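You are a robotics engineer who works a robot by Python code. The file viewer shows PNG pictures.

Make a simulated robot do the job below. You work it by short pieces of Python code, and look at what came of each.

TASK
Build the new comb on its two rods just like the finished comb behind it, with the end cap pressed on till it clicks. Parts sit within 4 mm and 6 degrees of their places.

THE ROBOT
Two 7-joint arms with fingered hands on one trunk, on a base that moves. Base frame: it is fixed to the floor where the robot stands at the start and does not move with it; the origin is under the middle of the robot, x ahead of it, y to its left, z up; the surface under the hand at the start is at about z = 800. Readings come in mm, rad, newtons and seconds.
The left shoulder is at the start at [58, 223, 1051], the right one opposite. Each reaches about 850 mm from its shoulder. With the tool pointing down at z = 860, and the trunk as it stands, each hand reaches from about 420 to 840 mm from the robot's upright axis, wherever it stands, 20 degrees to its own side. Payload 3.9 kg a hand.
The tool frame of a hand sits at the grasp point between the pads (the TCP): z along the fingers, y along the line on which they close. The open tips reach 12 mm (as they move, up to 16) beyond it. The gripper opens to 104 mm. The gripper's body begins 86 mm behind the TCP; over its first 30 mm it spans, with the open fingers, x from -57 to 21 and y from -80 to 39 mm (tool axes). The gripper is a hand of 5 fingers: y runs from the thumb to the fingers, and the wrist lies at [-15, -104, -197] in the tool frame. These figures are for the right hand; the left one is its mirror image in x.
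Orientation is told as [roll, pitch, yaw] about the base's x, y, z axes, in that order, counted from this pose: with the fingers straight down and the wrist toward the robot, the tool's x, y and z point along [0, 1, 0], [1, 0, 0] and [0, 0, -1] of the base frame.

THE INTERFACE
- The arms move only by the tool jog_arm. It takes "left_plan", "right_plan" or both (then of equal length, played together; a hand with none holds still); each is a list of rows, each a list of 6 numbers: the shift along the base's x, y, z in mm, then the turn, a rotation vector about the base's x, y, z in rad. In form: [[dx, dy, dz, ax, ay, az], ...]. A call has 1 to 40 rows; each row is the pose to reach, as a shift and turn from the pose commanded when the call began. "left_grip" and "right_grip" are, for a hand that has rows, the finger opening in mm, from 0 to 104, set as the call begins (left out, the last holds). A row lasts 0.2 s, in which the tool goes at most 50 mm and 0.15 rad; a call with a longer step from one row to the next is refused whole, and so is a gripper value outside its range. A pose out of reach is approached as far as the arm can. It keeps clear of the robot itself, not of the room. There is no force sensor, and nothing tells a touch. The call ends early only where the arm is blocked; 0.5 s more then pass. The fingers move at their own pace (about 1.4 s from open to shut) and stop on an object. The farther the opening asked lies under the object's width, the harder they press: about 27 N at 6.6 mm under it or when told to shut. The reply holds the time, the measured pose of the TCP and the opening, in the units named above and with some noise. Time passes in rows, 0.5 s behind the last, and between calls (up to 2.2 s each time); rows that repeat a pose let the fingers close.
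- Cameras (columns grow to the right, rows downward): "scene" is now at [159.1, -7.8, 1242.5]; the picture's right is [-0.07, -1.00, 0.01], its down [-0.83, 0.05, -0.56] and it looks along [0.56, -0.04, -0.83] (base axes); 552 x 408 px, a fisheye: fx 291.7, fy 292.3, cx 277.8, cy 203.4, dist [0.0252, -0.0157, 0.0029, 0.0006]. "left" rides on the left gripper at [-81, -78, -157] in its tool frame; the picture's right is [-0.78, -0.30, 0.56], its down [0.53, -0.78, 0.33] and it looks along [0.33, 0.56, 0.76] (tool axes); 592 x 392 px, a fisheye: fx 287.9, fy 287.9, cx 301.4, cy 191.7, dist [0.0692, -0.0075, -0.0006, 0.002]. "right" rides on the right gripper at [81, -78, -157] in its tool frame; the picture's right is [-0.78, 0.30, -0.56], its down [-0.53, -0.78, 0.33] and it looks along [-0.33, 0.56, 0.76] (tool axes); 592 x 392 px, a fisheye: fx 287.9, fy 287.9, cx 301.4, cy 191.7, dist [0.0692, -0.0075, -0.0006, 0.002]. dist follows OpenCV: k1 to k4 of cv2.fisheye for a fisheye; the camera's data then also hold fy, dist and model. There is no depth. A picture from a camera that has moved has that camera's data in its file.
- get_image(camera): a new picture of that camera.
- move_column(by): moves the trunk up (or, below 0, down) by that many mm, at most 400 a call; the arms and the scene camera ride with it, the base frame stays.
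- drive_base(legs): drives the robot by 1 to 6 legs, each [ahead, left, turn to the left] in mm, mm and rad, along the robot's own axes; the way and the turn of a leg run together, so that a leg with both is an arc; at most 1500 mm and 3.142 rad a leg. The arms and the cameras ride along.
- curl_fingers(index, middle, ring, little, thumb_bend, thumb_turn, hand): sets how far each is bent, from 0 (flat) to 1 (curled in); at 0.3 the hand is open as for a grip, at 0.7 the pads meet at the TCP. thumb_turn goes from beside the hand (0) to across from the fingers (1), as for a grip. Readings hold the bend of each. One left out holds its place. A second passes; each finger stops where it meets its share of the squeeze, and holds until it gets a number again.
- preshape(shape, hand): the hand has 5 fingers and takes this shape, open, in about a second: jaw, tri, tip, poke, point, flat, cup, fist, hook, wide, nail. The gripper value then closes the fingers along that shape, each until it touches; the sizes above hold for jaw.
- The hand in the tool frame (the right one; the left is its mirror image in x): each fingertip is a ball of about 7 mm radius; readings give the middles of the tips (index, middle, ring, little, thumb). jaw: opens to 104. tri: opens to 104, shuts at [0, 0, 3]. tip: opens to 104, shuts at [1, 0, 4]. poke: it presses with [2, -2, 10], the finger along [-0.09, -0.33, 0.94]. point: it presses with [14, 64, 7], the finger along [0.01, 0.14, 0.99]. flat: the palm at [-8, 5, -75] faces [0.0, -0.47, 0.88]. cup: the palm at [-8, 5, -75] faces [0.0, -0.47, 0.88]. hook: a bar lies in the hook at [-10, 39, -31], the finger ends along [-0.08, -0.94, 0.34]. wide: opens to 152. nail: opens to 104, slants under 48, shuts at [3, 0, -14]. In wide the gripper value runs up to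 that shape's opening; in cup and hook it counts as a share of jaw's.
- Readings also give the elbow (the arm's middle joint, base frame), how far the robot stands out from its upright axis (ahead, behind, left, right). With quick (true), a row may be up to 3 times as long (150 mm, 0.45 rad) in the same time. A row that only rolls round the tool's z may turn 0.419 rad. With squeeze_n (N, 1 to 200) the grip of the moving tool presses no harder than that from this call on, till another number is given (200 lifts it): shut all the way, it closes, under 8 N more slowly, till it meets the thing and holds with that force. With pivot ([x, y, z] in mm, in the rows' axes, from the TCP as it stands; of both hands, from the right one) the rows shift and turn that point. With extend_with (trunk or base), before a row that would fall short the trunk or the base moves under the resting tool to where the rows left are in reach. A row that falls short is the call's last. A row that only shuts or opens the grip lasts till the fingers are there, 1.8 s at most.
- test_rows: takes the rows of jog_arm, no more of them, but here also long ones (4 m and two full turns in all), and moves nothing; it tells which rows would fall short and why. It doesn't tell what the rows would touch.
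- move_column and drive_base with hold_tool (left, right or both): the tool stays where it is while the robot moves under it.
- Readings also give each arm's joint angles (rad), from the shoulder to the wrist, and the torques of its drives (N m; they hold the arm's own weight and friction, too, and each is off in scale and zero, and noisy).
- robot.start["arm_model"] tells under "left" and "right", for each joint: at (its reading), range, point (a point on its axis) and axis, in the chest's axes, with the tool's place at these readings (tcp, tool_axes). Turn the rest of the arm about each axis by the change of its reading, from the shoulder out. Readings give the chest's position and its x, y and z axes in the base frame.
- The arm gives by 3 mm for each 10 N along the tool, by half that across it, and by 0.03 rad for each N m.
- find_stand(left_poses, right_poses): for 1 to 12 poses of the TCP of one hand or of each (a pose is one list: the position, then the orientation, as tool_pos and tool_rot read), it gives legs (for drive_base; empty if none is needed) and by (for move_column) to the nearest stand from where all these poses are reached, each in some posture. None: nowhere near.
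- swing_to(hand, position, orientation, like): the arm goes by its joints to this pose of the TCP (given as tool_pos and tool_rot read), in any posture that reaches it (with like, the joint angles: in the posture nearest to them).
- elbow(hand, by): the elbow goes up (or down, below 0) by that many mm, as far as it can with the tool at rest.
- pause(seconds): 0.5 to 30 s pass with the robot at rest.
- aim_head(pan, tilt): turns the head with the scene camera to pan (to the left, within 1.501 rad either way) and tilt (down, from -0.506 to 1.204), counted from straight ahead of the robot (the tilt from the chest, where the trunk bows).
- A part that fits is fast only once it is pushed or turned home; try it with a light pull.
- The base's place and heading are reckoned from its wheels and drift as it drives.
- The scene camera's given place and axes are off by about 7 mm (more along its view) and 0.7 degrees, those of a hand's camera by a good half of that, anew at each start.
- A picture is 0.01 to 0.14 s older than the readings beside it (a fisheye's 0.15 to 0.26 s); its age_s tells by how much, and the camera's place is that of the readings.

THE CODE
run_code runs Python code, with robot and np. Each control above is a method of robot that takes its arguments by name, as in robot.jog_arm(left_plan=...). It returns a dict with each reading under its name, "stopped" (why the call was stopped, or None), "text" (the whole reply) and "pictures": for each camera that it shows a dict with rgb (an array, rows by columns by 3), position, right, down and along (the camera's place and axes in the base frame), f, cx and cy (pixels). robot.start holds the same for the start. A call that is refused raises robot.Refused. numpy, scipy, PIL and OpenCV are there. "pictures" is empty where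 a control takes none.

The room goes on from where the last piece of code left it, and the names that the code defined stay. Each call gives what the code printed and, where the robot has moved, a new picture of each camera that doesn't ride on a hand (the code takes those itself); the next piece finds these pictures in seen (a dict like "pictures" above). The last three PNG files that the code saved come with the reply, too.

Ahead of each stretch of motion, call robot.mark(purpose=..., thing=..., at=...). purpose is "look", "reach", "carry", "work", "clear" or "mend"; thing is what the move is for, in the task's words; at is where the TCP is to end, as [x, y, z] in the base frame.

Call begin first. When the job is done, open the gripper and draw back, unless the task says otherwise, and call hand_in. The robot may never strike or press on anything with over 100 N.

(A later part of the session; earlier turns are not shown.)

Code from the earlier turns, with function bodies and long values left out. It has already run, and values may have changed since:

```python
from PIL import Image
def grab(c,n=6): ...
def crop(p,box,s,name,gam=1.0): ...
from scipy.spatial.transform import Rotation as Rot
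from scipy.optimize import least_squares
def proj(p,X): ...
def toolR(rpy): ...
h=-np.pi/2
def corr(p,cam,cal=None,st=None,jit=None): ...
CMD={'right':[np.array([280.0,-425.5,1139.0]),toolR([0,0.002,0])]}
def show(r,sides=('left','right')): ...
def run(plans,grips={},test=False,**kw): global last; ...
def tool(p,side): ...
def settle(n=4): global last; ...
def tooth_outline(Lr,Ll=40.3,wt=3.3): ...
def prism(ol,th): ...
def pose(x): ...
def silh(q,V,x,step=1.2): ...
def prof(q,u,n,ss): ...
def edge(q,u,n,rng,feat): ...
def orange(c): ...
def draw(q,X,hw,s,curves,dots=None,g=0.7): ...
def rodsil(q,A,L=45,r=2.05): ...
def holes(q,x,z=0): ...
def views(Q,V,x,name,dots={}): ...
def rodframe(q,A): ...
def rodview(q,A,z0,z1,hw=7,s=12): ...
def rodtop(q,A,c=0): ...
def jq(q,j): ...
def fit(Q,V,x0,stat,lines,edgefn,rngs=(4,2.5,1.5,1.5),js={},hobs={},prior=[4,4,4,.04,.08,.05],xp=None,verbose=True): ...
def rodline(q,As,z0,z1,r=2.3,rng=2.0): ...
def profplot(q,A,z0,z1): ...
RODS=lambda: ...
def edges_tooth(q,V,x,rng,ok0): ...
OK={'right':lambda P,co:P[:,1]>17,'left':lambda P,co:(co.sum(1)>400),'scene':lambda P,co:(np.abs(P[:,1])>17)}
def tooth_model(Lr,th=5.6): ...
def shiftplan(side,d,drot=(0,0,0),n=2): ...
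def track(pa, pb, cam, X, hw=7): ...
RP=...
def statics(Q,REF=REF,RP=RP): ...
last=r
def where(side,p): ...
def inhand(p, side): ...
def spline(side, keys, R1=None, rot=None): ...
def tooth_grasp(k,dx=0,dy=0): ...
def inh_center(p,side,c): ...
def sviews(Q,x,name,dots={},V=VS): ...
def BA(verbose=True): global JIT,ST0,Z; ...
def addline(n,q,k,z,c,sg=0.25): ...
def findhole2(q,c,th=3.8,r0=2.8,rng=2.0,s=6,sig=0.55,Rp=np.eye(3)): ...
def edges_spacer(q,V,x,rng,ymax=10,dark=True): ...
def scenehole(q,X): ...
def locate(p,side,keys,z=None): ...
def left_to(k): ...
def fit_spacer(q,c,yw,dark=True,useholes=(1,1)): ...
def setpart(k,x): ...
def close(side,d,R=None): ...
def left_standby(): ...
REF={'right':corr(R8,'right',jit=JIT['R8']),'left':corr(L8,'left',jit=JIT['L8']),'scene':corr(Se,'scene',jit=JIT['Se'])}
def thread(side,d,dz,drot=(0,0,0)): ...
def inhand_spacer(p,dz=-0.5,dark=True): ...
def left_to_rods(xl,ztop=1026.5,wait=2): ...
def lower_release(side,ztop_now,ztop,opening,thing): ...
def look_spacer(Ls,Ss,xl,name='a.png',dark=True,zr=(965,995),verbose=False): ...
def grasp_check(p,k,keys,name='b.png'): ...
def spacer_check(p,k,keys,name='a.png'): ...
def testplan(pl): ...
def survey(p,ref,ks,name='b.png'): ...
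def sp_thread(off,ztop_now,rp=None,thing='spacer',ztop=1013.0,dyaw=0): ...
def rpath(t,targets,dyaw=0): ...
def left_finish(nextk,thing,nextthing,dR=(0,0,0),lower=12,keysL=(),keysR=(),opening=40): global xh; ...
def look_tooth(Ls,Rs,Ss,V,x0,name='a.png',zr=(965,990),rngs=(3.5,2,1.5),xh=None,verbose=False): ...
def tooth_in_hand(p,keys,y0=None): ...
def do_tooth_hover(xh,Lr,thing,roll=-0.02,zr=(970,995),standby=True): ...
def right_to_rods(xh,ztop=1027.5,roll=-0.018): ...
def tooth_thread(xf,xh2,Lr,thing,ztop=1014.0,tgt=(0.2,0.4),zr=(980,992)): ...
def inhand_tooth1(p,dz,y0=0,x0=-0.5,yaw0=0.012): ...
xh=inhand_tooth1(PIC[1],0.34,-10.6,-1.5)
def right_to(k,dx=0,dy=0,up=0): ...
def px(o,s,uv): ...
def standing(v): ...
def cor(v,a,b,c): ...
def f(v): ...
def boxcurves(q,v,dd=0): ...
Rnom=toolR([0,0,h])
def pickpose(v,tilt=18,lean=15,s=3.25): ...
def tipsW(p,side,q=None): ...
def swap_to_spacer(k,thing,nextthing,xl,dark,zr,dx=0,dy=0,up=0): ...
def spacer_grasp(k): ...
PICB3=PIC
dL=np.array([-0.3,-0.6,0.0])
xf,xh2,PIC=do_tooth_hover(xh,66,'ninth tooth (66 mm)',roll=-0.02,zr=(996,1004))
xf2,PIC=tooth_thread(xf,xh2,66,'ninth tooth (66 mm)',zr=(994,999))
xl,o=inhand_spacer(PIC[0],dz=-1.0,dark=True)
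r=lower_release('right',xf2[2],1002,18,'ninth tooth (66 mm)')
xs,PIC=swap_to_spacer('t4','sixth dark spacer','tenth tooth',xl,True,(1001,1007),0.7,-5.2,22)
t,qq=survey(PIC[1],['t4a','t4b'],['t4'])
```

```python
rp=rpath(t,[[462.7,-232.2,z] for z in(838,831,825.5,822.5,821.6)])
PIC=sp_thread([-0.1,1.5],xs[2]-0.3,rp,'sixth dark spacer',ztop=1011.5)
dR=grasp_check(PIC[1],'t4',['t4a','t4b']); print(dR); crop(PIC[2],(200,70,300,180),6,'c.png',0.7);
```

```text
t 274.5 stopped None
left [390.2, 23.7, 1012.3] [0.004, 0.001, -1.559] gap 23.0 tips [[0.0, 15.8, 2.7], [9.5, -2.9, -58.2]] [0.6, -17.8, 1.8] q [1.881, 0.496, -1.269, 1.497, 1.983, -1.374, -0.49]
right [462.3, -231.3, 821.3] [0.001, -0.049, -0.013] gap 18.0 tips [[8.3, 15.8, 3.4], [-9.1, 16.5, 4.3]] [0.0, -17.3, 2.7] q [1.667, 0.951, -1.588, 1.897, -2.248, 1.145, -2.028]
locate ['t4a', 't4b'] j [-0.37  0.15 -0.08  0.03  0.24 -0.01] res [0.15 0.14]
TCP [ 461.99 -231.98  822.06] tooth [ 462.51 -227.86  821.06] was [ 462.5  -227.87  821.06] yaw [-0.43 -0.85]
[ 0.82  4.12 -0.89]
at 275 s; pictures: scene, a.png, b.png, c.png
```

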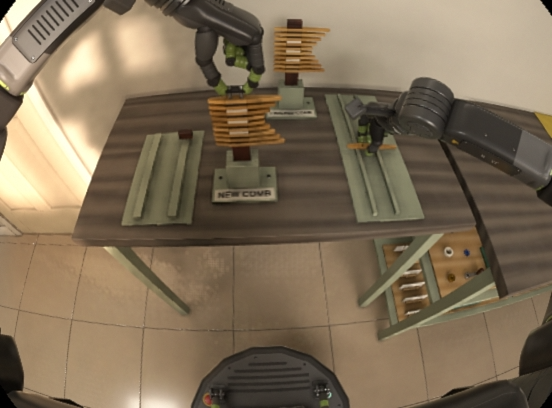

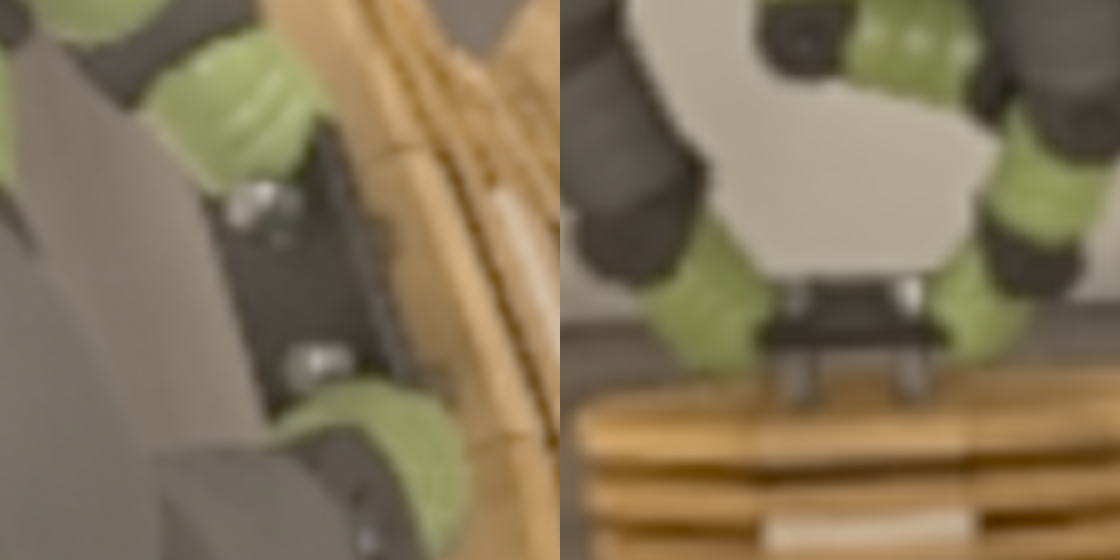

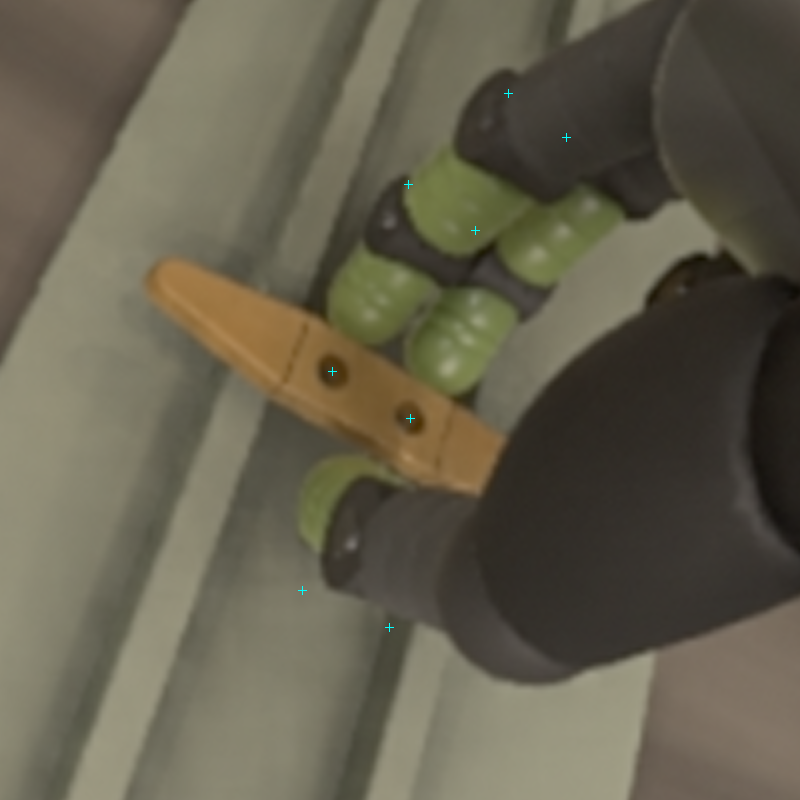

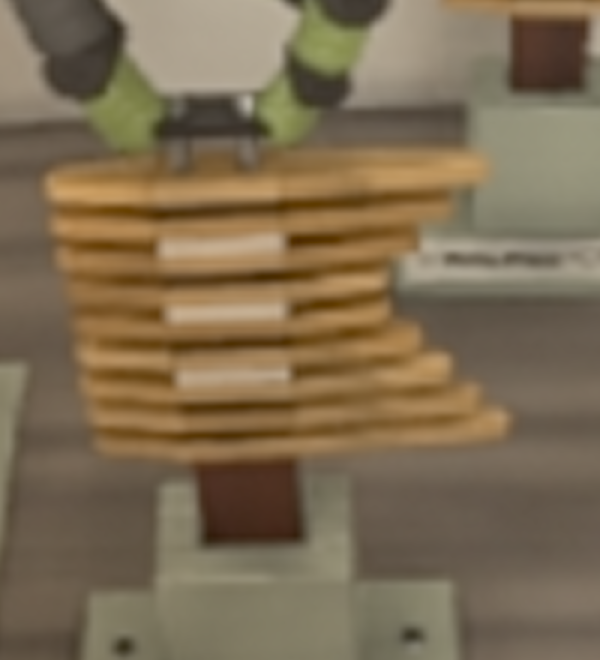

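```python
S2=grab('scene',10); L2=grab('left',10); Sq=corr(S2,'scene'); Lq=corr(L2,'left')
c=np.array([512,155,824.]); print(proj(Sq,c),proj(Lq,c))
a=draw(Sq,c,(20,20),20,[],None,0.55); b=draw(Lq,c,(20,20),20,[],None,0.55)
Image.fromarray(np.hstack([a,b])).save('a.png')
cf=np.array([618,-81,1017.]); print(proj(corr(PICB3[0],'left'),cf))
a=draw(Sq,cf,(20,20),20,[],None,0.55); b=draw(corr(PICB3[0],'left'),cf,(20,20),20,[],None,0.55)
Image.fromarray(np.hstack([a,b])).save('b.png')
```

```text
[[185.36 132.98]] [[341.99 400.96]]
[[35.02 74.63]]
at 275 s; pictures: a.png, b.png
```

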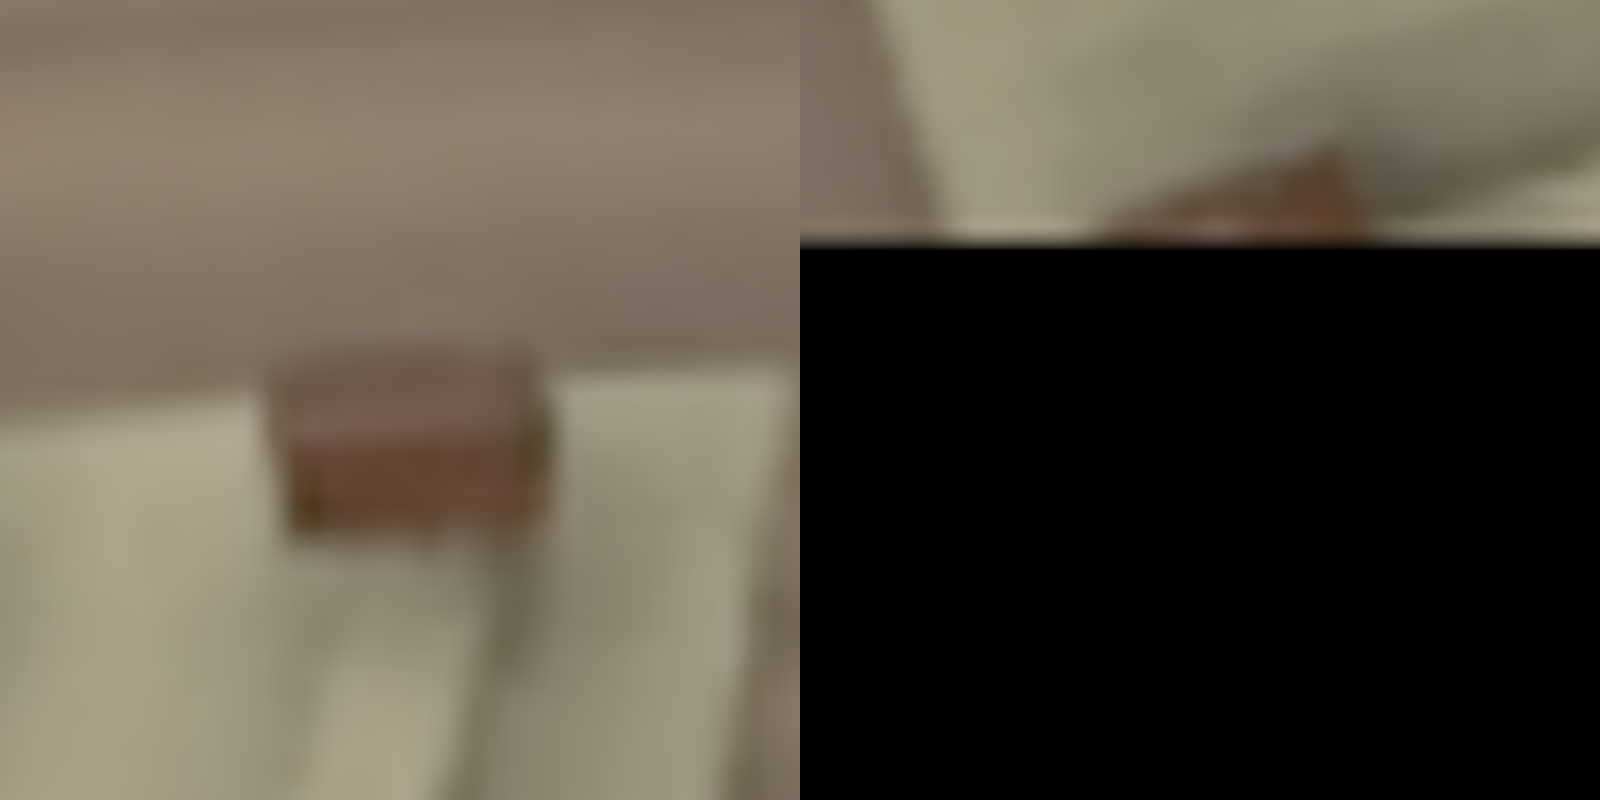

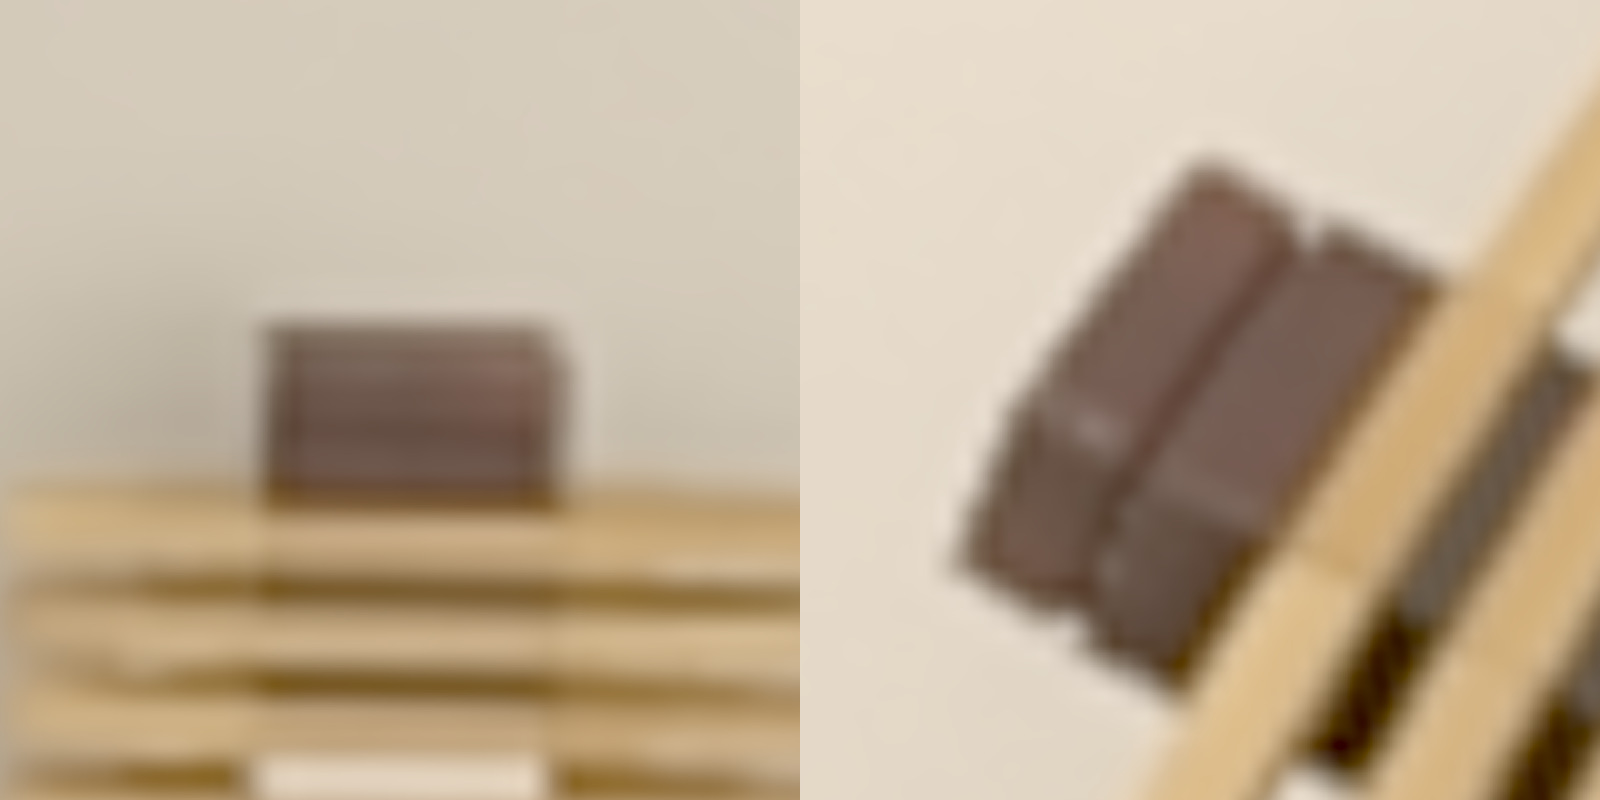

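```python
def capcor(v,a,b,c,dims=(14,30,16)):
    return np.array([v[0],v[1],v[2]])+Rot.from_euler('z',v[3]).as_matrix()@np.array([a*dims[0]/2,b*dims[1]/2,c*dims[2]])
st=statics({'scene':Sq},REF,RP)['scene']; print([(proj(Sq,X)[0]-uv).round(2) for X,uv,_ in st])
o=(165,112)
obs=[(Sq,px(o,20,(288,543)),(-1,1,0)),(Sq,px(o,20,(545,532)),(-1,-1,0)),(Sq,px(o,20,(266,447)),(-1,1,1)),(Sq,px(o,20,(523,436)),(-1,-1,1)),(Sq,px(o,20,(275,360)),(1,1,1)),(Sq,px(o,20,(536,345)),(1,-1,1)),(Lq,px((321,380),20,(538,143)),(-1,-1,0))]
s=least_squares(lambda v:np.r_[np.concatenate([proj(q,capcor([v[0],v[1],815,v[2]],*c,dims=(14,30,v[3])))[0]-u for q,u,c in obs]),v[2]/0.1],[512,155,0,16]); print(s.x,s.fun.round(2))
vC=np.array([s.x[0],s.x[1],815,s.x[2]])
Lf=corr(PICB3[0],'left'); o=(15,54)
obs=[(px(o,20,(1208-800,148)),(-1,-1,1)),(px(o,20,(1035-800,390)),(-1,1,1)),(px(o,20,(948-800,568)),(1,1,1)),(px(o,20,(1445-800,288)),(-1,-1,0)),(px(o,20,(1272-800,530)),(-1,1,0)),(px(o,20,(1185-800,705)),(1,1,0))]
s=least_squares(lambda v:np.r_[np.concatenate([proj(Lf,capcor([v[0],v[1],v[2],0],*c,dims=(v[3],v[4],v[5])))[0]-u for u,c in obs]),(v[1]+80.5)/1],[618,-80,1009,14,30,16]); print(s.x,s.fun.round(2))
```

```text
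[array([0.07, 0.27]), array([-0.13,  0.39]), array([0.18, 0.17]), array([ 0.14, -0.04]), array([-0.11, -0.04]), array([ 0.18, -0.51])]
[510.41 155.19  -0.02  15.33] [ 0.01  0.42  0.34  0.21 -0.49  0.09  0.04 -0.19  0.27  0.07  0.43 -0.02 -0.12  0.38 -0.18]
[ 618.02  -80.5  1009.58   13.32   27.89   16.01] [-0.07  0.13 -0.4   0.14  0.14  0.36 -0.33 -0.4   0.15 -0.18  0.51 -0.08  0.  ]
at 275 s; pictures: none, as the robot has not moved
```

```python
Y0=4.1
robot.mark(purpose='clear',thing='sixth dark spacer (right hand grips the last tooth)',at=[float(v) for v in CMD['left'][0]])
r=run({'right':[(CMD['right'][0]+[0.7,0,-0.6],CMD['right'][1])]*2,'left':[tuple(CMD['left'])]*2},{'right':0,'left':40}); show(r)
def spacer_grasp(k): return np.array([vC[0]+0.8,vC[1]+0.3,828.0]),toolR([0,0,h-0.015])
pl_,g=left_to('cap'); testplan({'left':pl_}); robot.mark(purpose='reach',thing='end cap',at=[float(v) for v in g])
r=run({'left':pl_}); L,R,S=settle(); show(last); where('left',L)
xh=tooth_in_hand(R,['t4a','t4b'])
Image.fromarray(np.hstack([crop(S,(200,70,300,180),6,None,0.7),crop(R,(220,170,380,302),5,None,0.7)])).save('c.png')
def capcurves(q,x,dims=(13.6,28.2,16)):
    import itertools
    t,Rr=pose(x); out=[]; C=list(itertools.product((1,-1),(1,-1),(0,-1)))
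    W=lambda a:t+Rr@np.array([a[0]*dims[0]/2,a[1]*dims[1]/2,a[2]*dims[2]])
    for a in C:
        for b in C:
            if a<b and sum(u!=v for u,v in zip(a,b))==1:
                A,B=W(a),W(b); out.append(proj(q,np.linspace(A,B,max(2,int(np.linalg.norm(A-B)/1.5)))))
    return out
L=grab('left',10); Lq=corr(L,'left'); xc=np.array([vC[0],vC[1],831,0,0,-0.015]); tp=tipsW(L,'left')
Image.fromarray(draw(Lq,xc[:3]-[0,0,8],(45,45),11,capcurves(Lq,xc),proj(Lq,tp[[0,4]]),0.55)).save('a.png'); PIC=(L,R,S)
```

```text
t 276.1 stopped None
left [390.2, 23.6, 1012.4] [0.004, 0.001, -1.559] gap 39.0 tips [[-0.5, 26.9, 4.2], [9.1, -4.2, -47.5]] [-0.2, -28.1, 3.7] q [1.883, 0.494, -1.269, 1.497, 1.983, -1.374, -0.49]
right [463.3, -231.9, 821.7] [0.001, -0.047, -0.013] gap 10.0 tips [[8.6, 10.3, 3.9], [-8.8, 11.6, 3.9]] [0.1, -13.0, 2.0] q [1.665, 0.951, -1.588, 1.894, -2.25, 1.143, -2.03]
t 280.3 stopped None
left [511.6, 156.0, 828.0] [0.001, 0.004, -1.585] gap 39.1 tips [[-0.5, 26.9, 4.2], [9.1, -4.2, -47.5]] [-0.2, -28.1, 3.7] q [1.576, 0.504, -1.286, 0.951, 1.929, -1.4, -1.199]
right [463.3, -231.5, 821.6] [0.0, -0.049, -0.013] gap 9.9 tips [[9.2, 10.0, 3.7], [-9.0, 10.9, 4.0]] [0.1, -13.0, 2.0] q [1.665, 0.951, -1.588, 1.895, -2.25, 1.143, -2.028]
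left cmd [511.21 155.49 828.  ] cam-cmd [-0.8   0.22 -0.78]
locate ['t4a', 't4b'] j [ 1.06  0.81  0.12  0.31 -0.49  0.49] res [0.06 0.08]
in hand [-1.06  3.59 -0.98] 0.39 holes [array([-1.08, 11.45, -0.98]), array([-1.11, -4.52, -0.98])] 67
at 280 s; pictures: scene, c.png, a.png
```

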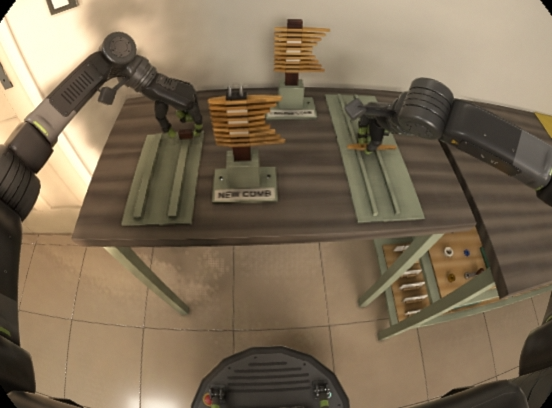

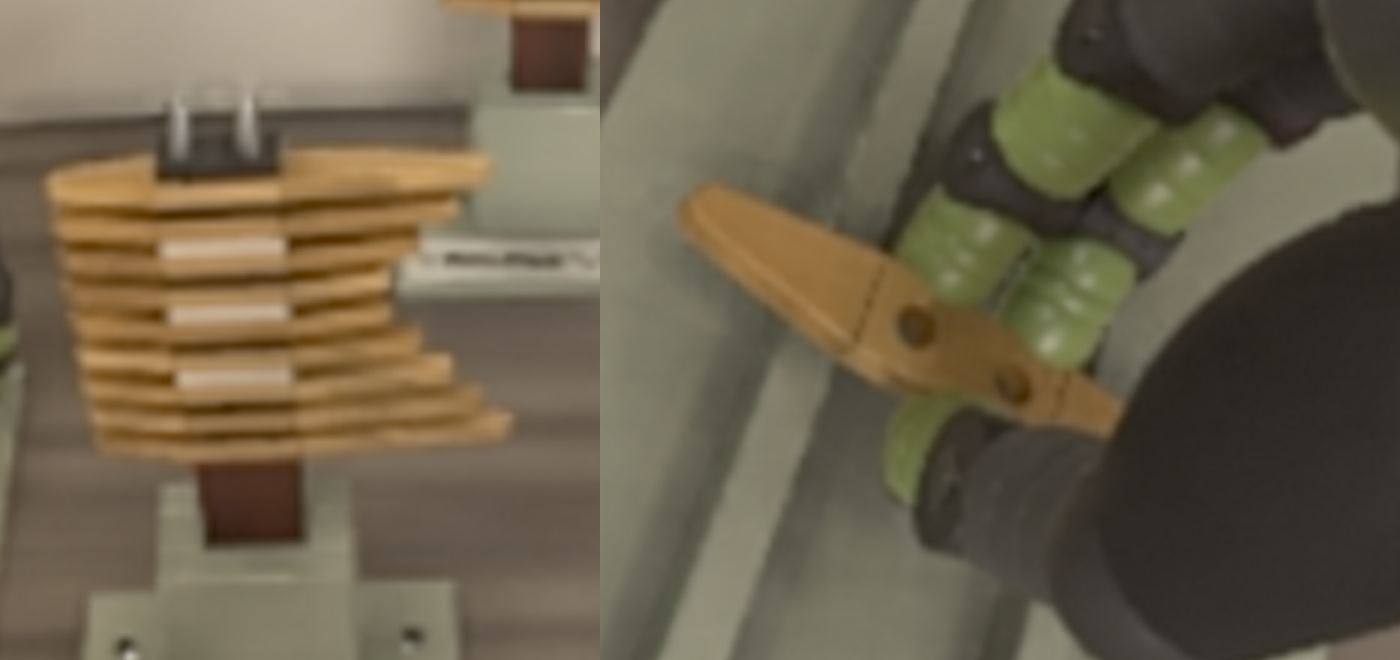

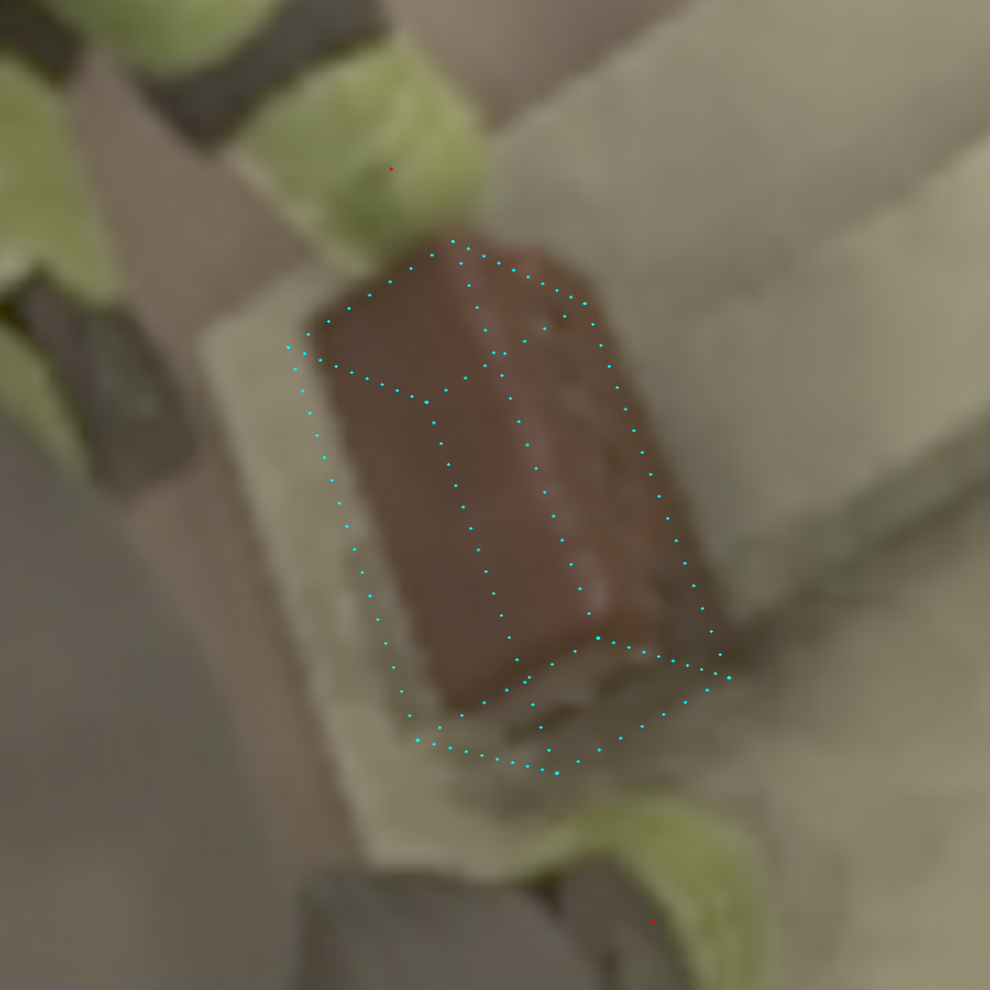

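```python
u=proj(Lq,xc[:3]-[0,0,8])[0]; o=(int(u[0]-45),int(u[1]-45))
obs=[(px(o,11,(301,323)),(1,-1,1)),(px(o,11,(455,225)),(-1,-1,1)),(px(o,11,(597,278)),(-1,-1,0)),(px(o,11,(447,717)),(1,1,1)),(px(o,11,(603,622)),(-1,1,1)),(px(o,11,(738,650)),(-1,1,0))]
s=least_squares(lambda v:np.concatenate([proj(Lq,capcor([v[0],v[1],815,v[2]],*c,dims=(v[3],v[4],v[5])))[0]-u for u,c in obs]),[510,155,0,14,28,16]); print(s.x,s.fun.round(2))
print(tool(L,'left')[0])
L3=grab('left',24); a=crop(L3,(o[0]+20,o[1]+12,o[0]+76,o[1]+78),16,None,1.0).astype(float)
a=np.clip((a-15)/75,0,1)**0.9*255; Image.fromarray(a.astype(np.uint8)).save('a.png')
```

```text
[508.89 154.42  -0.    12.59  28.41  16.14] [ 0.33 -0.12  0.17 -0.37 -0.69  0.61 -0.52 -0.24  0.49 -0.51  0.18  0.71]
[510.41 155.72 827.22]
at 280 s; pictures: a.png
```

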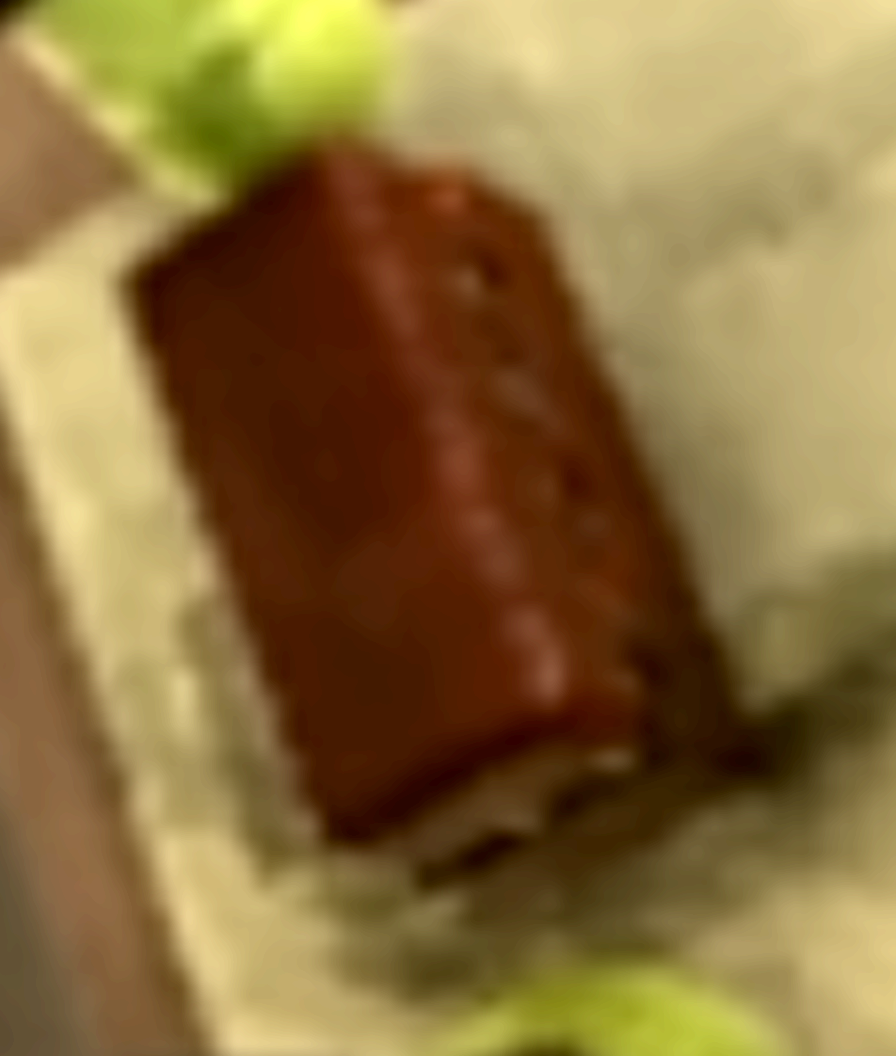

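```python
def look_tooth(Ls,Rs,Ss,V,x0,name='a.png',zr=None,rngs=(3.5,2,1.5),xh=None,verbose=False):
    Q={'right':corr(Rs,'right'),'left':corr(Ls,'left'),'scene':corr(Ss,'scene')}
    stat=statics(Q,REF,RP); lines={}
    if x0[2]>1022:
        cl,ll=rodline(Q['left'],RODS(),1006.5,1012.5); e=[rodframe(Q['left'],A)[1] for A in RODS()]
        lines={'left':[((X+0.3*ee,u,n),0.25) for (X,u,n),ee in zip(ll,e)]}; print('rod line',round(cl,2))
    print('statics',{c:len(v) for c,v in stat.items()}); hobs={}
    if xh is not None:
        t,R=tool(Rs,'right'); M=R@toolR([0,-0.05,0]).T; tt,Rr=pose(xh)
        hobs={'right':[(np.array([0,e,0.]),proj(Q['right'],t+M@(tt+Rr@[0,e,0]))[0],0.25) for e in(8,-8)]}
    xf,Qf,dots,J=fit(Q,V,x0,stat,lines,lambda c,q,x,r:edges_tooth(q,V,x,r,OK[c]),rngs=rngs,hobs=hobs,verbose=verbose,prior=[4,4,4,.04,.03,.05])
    views(Qf,V,xf,name,dots); return xf,Qf
dL=np.array([-1.3,-1.4,1.0]); xh[2]=-0.6
robot.mark(purpose='reach',thing='end cap',at=[float(v) for v in CMD['left'][0]+dL])
r=run({'left':[(CMD['left'][0]+dL,Rnom)]*3},{'left':0},squeeze_n=15); show(r,['left'])
xf,xh2,PIC=do_tooth_hover(xh,74,'tenth tooth (74 mm)',roll=-0.02,zr=None)
Lq=inhand(PIC[0],'left'); xci=np.array([0,0.5,2.5,0,0,0])
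Image.fromarray(draw(Lq,xci[:3]-[0,0,8],(45,45),11,capcurves(Lq,xci,(12.6,28.4,16)),None,0.55)).save('b.png')
```

```text
t 281.4 stopped None
left [509.9, 153.9, 828.2] [-0.002, 0.002, -1.572] gap 28.1 tips [[0.3, 18.7, 4.4], [8.3, -3.9, -48.2]] [-0.3, -20.8, 3.5] q [1.576, 0.511, -1.286, 0.97, 1.925, -1.389, -1.173]
t 286.4 stopped None
left [361.3, 156.3, 896.8] [-0.002, 0.0, -1.572] gap 27.2 tips [[-1.4, 18.3, 3.4], [8.9, -3.2, -58.6]] [-0.3, -20.8, 3.5] q [1.62, 0.904, -1.26, 1.773, 1.962, -1.307, -0.728]
right [390.0, 21.8, 1028.2] [-0.017, -0.052, -0.01] gap 9.1 tips [[8.4, 11.6, 4.3], [-9.0, 10.9, 4.0]] [0.8, -13.4, 1.7] q [2.122, 0.258, -1.445, 1.751, -1.869, 1.684, -1.684]
right cmd [ 390.84   20.22 1027.1 ] cam-cmd [-1.5   0.69  0.83]
in hand [-1.23  4.29 -0.6 ] 0.75 holes [array([-1.15, 11.99, -0.6 ]), array([-1.23, -4.38, -0.6 ])] 58
rod line -0.33
statics {'right': 6, 'left': 6, 'scene': 6}
part [ 388.71   25.81 1027.2 ] off [-0.1   0.89] deg [-3.03  3.67 -1.19] sd [0.26 0.31 0.28] [0.17 1.02 0.22]
at 286 s; pictures: scene, a.png, b.png
```

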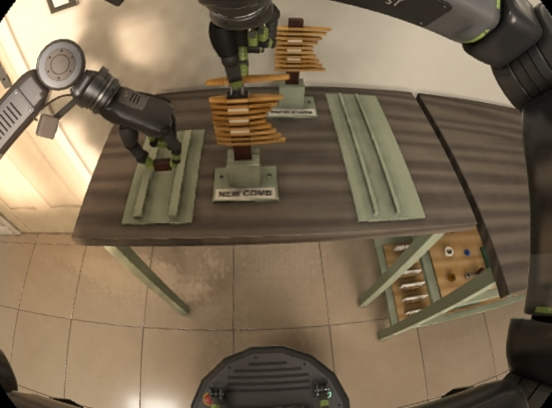

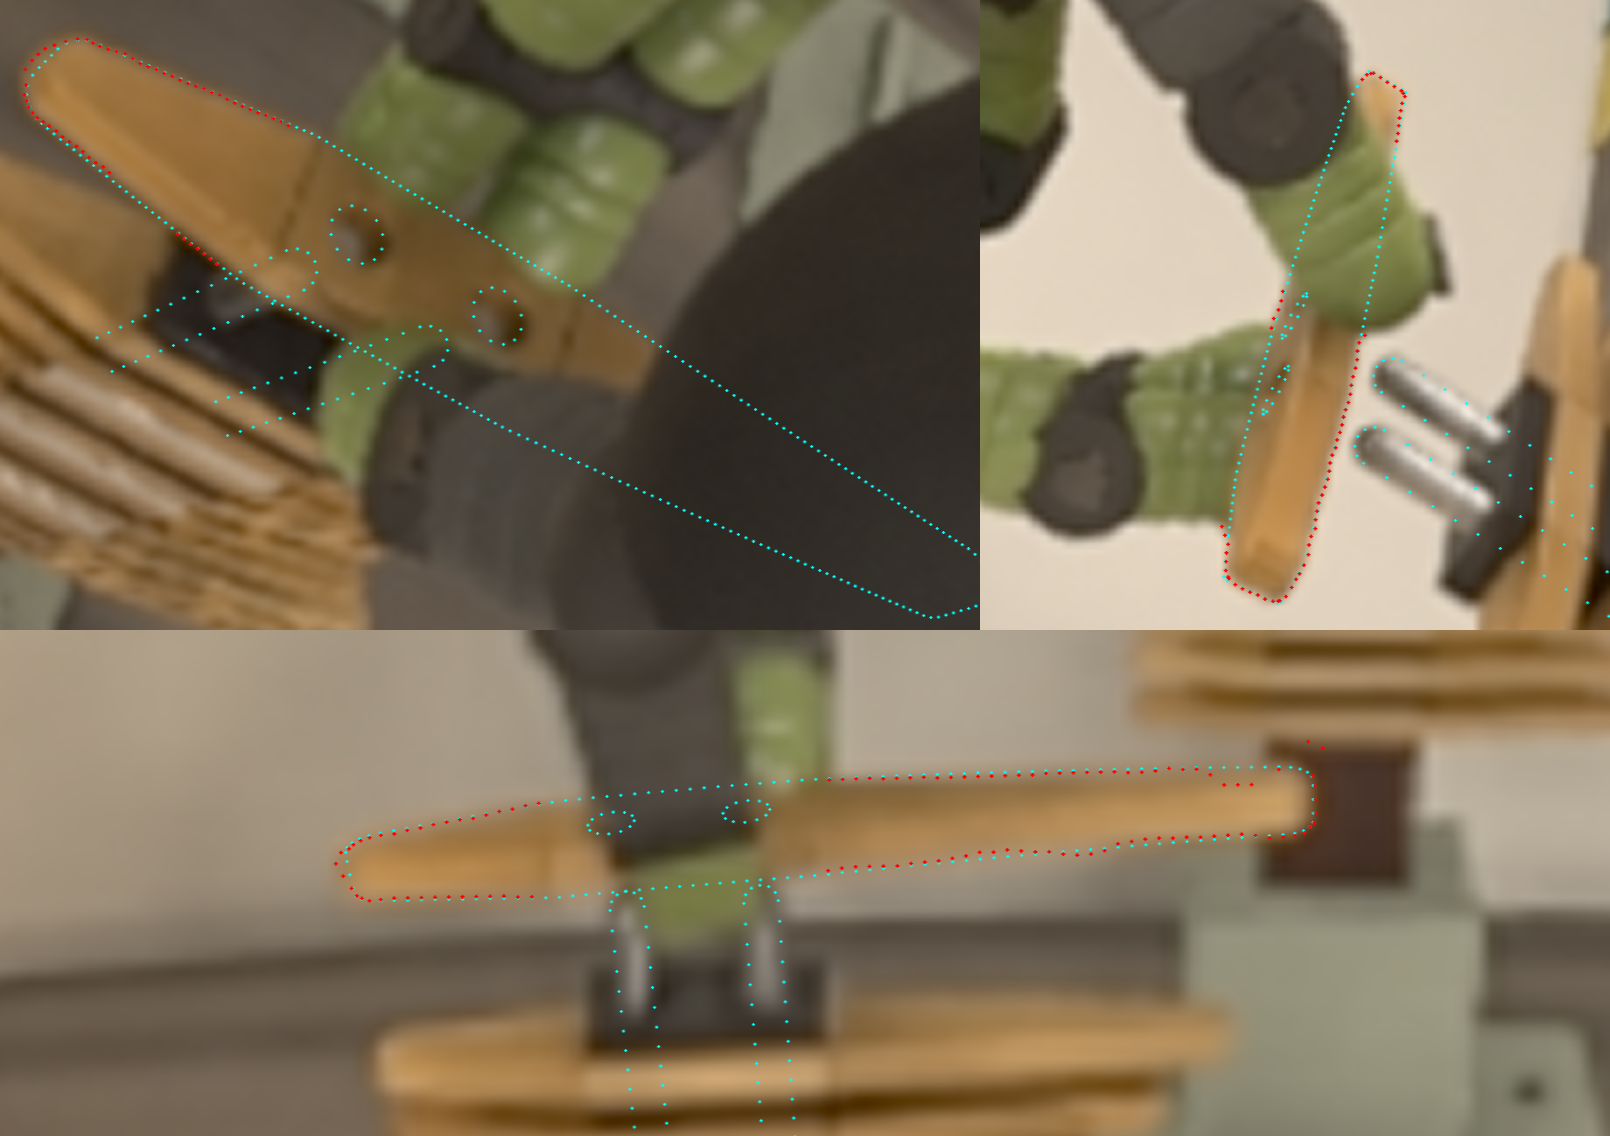

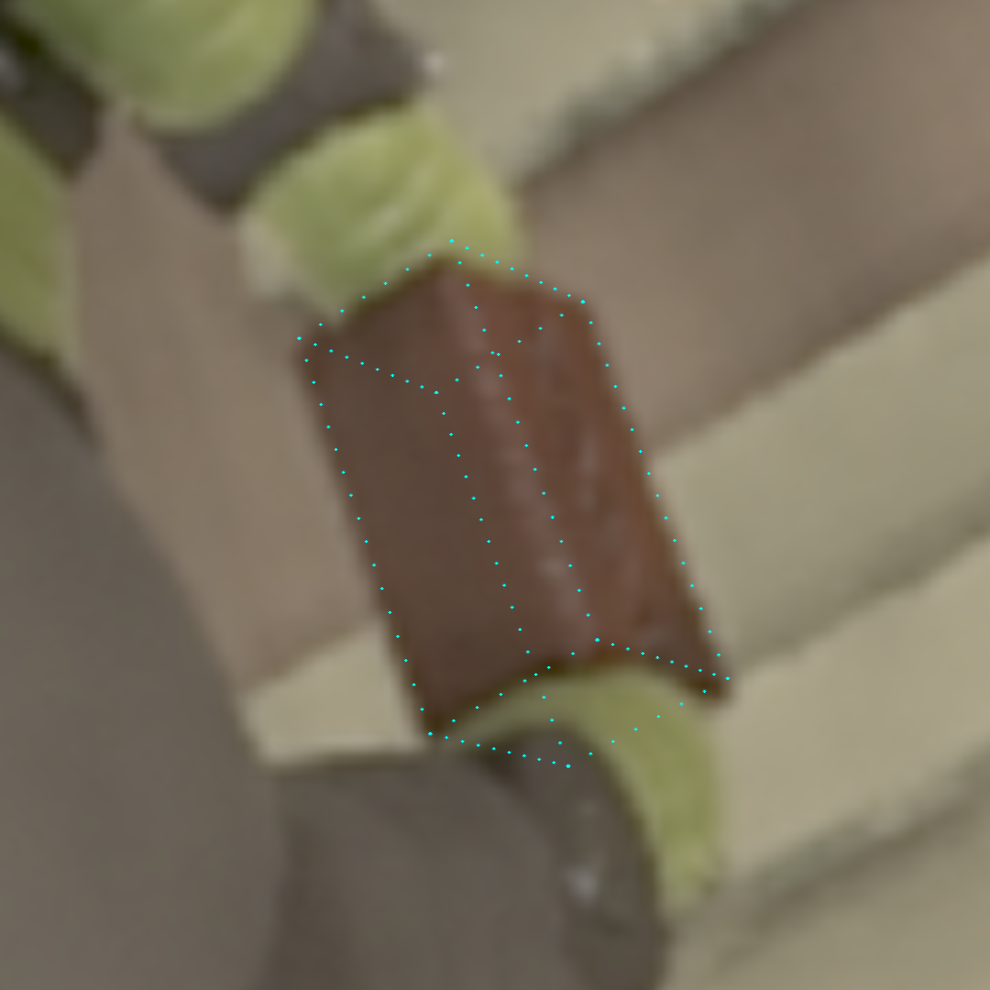

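```python
xf_=xf.copy(); xf_[3]*=0.85
xf2,PIC=tooth_thread(xf_,xh2,74,'tenth tooth (74 mm)',ztop=1013.5,zr=None)
```

```text
t 288.2 stopped None
right [389.9, 21.1, 1013.3] [0.009, -0.051, -0.011] gap 9.1 tips [[8.4, 11.6, 4.3], [-9.0, 10.9, 4.0]] [0.8, -13.4, 1.7] q [2.094, 0.276, -1.454, 1.784, -1.894, 1.658, -1.653]
statics {'right': 6, 'left': 6, 'scene': 6}
part [ 388.47   26.3  1013.89] off [-0.34  1.38] deg [-1.43  4.85 -0.7 ] sd [0.34 0.31 0.3 ] [0.2  1.28 0.23]
at 288 s; pictures: scene, a.png
```

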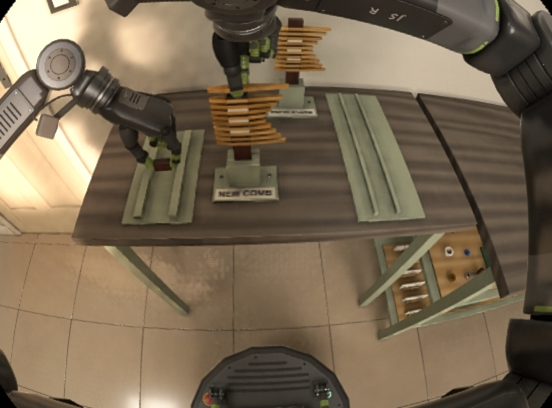

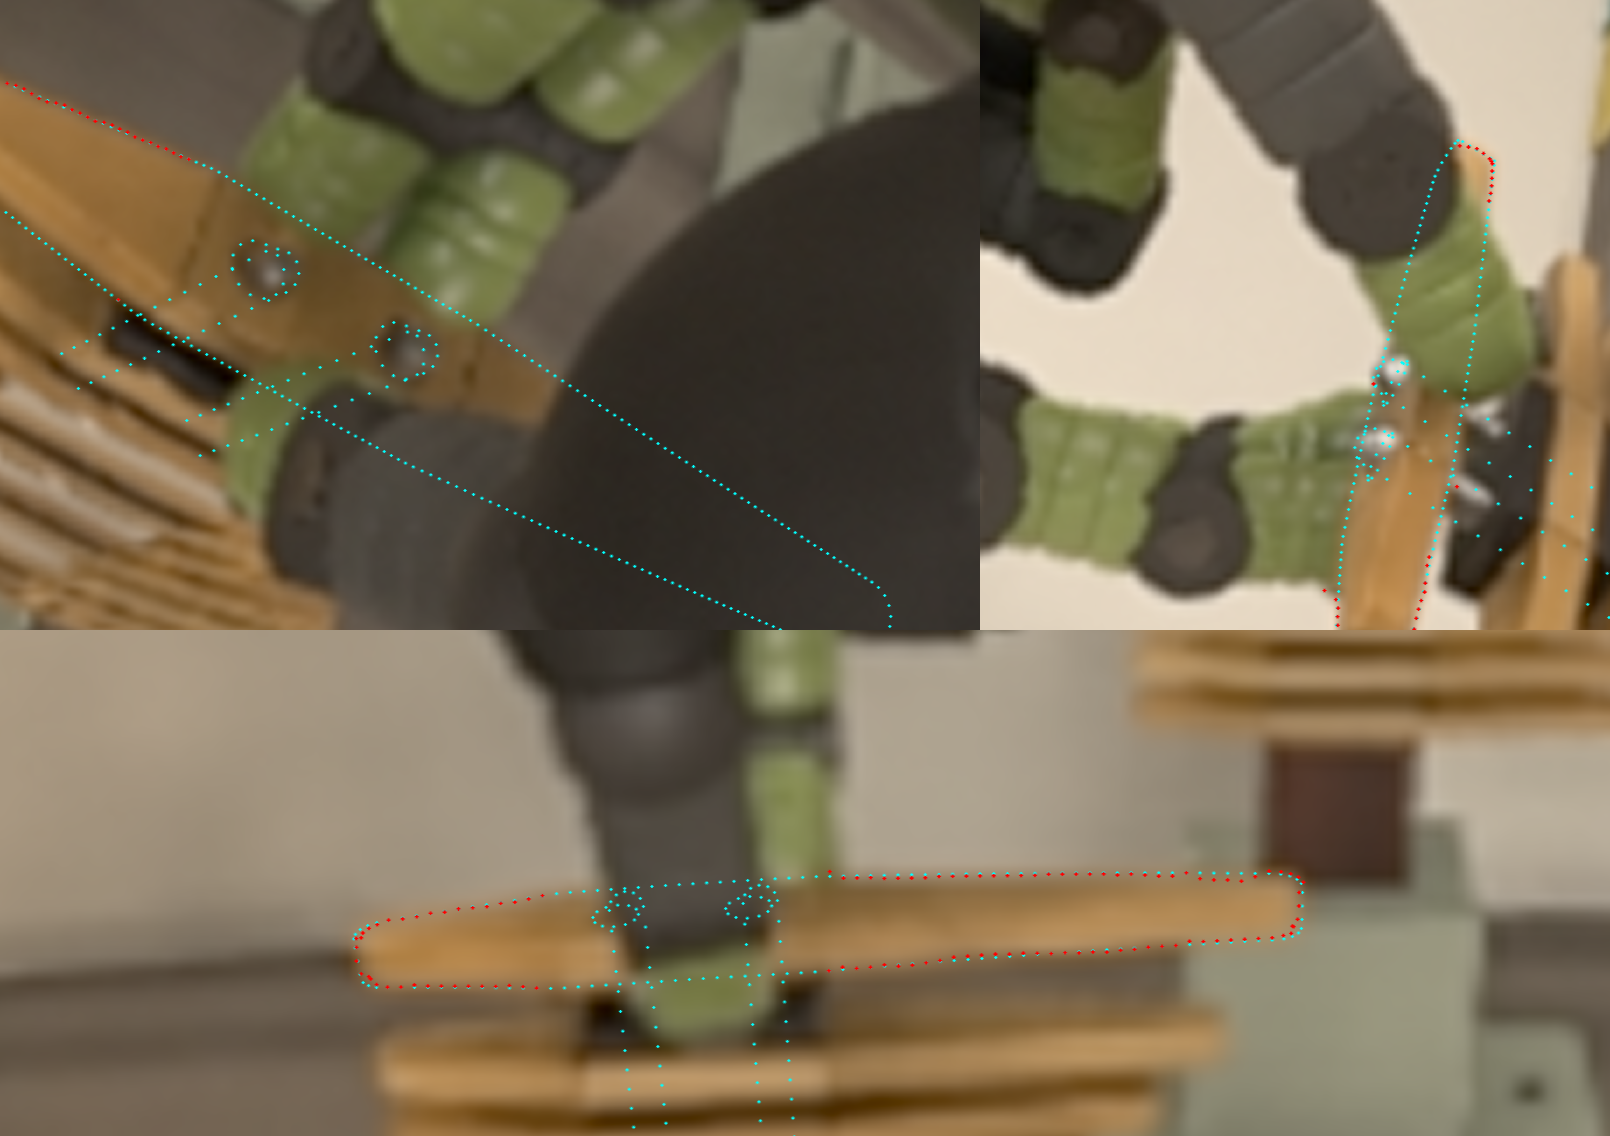

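```python
obs=[((301,323),(1,-1,1)),((455,225),(-1,-1,1)),((597,278),(-1,-1,0)),((447,717),(1,1,1)),((603,622),(-1,1,1)),((738,650),(-1,1,0))]
Lt=corr(L3,'left'); ot=o
for H in (16,):
  for wb,lb in((14,30),(13.3,29),(12.6,28.4)):
    s=least_squares(lambda v:np.concatenate([proj(Lt,capcor([v[0],v[1],815,v[2]],*c,dims=(v[3],v[4],v[5]) if c[2] else (wb,lb,H)))[0]-px(ot,11,u) for u,c in obs]),[510,155,0,14,28,16]); print(wb,lb,s.x,s.fun.round(2),s.cost)
L4=grab('left',20); Lq=inhand(L4,'left'); u=proj(Lq,xci[:3]-[0,0,8])[0]; oh=(int(u[0]-30),int(u[1]-32))
a=crop(L4,(oh[0],oh[1],oh[0]+60,oh[1]+64),16,None,0.8).astype(float); a=np.clip((a-20)/130,0,1)*255; Image.fromarray(a.astype(np.uint8)).save('a.png'); print(oh)
```

```text
14 30 [509.38 154.1   -0.    12.27  28.71  15.36] [ 0.41 -0.14 -0.19 -0.13 -1.   -0.77 -0.29 -0.08  0.24 -0.09  0.69  1.14] 1.8878903727883227
13.3 29 [509.12 154.27  -0.    12.23  28.65  15.77] [ 0.45 -0.25 -0.15 -0.23 -0.79  0.04 -0.26 -0.17  0.27 -0.18  0.4   0.79] 0.9802974220197245
12.6 28.4 [508.88 154.42  -0.    12.2   28.59  16.16] [ 0.49 -0.35 -0.12 -0.34 -0.7   0.62 -0.21 -0.26  0.31 -0.28  0.2   0.68] 1.073527523863557
(280, 211)
at 288 s; pictures: a.png
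```

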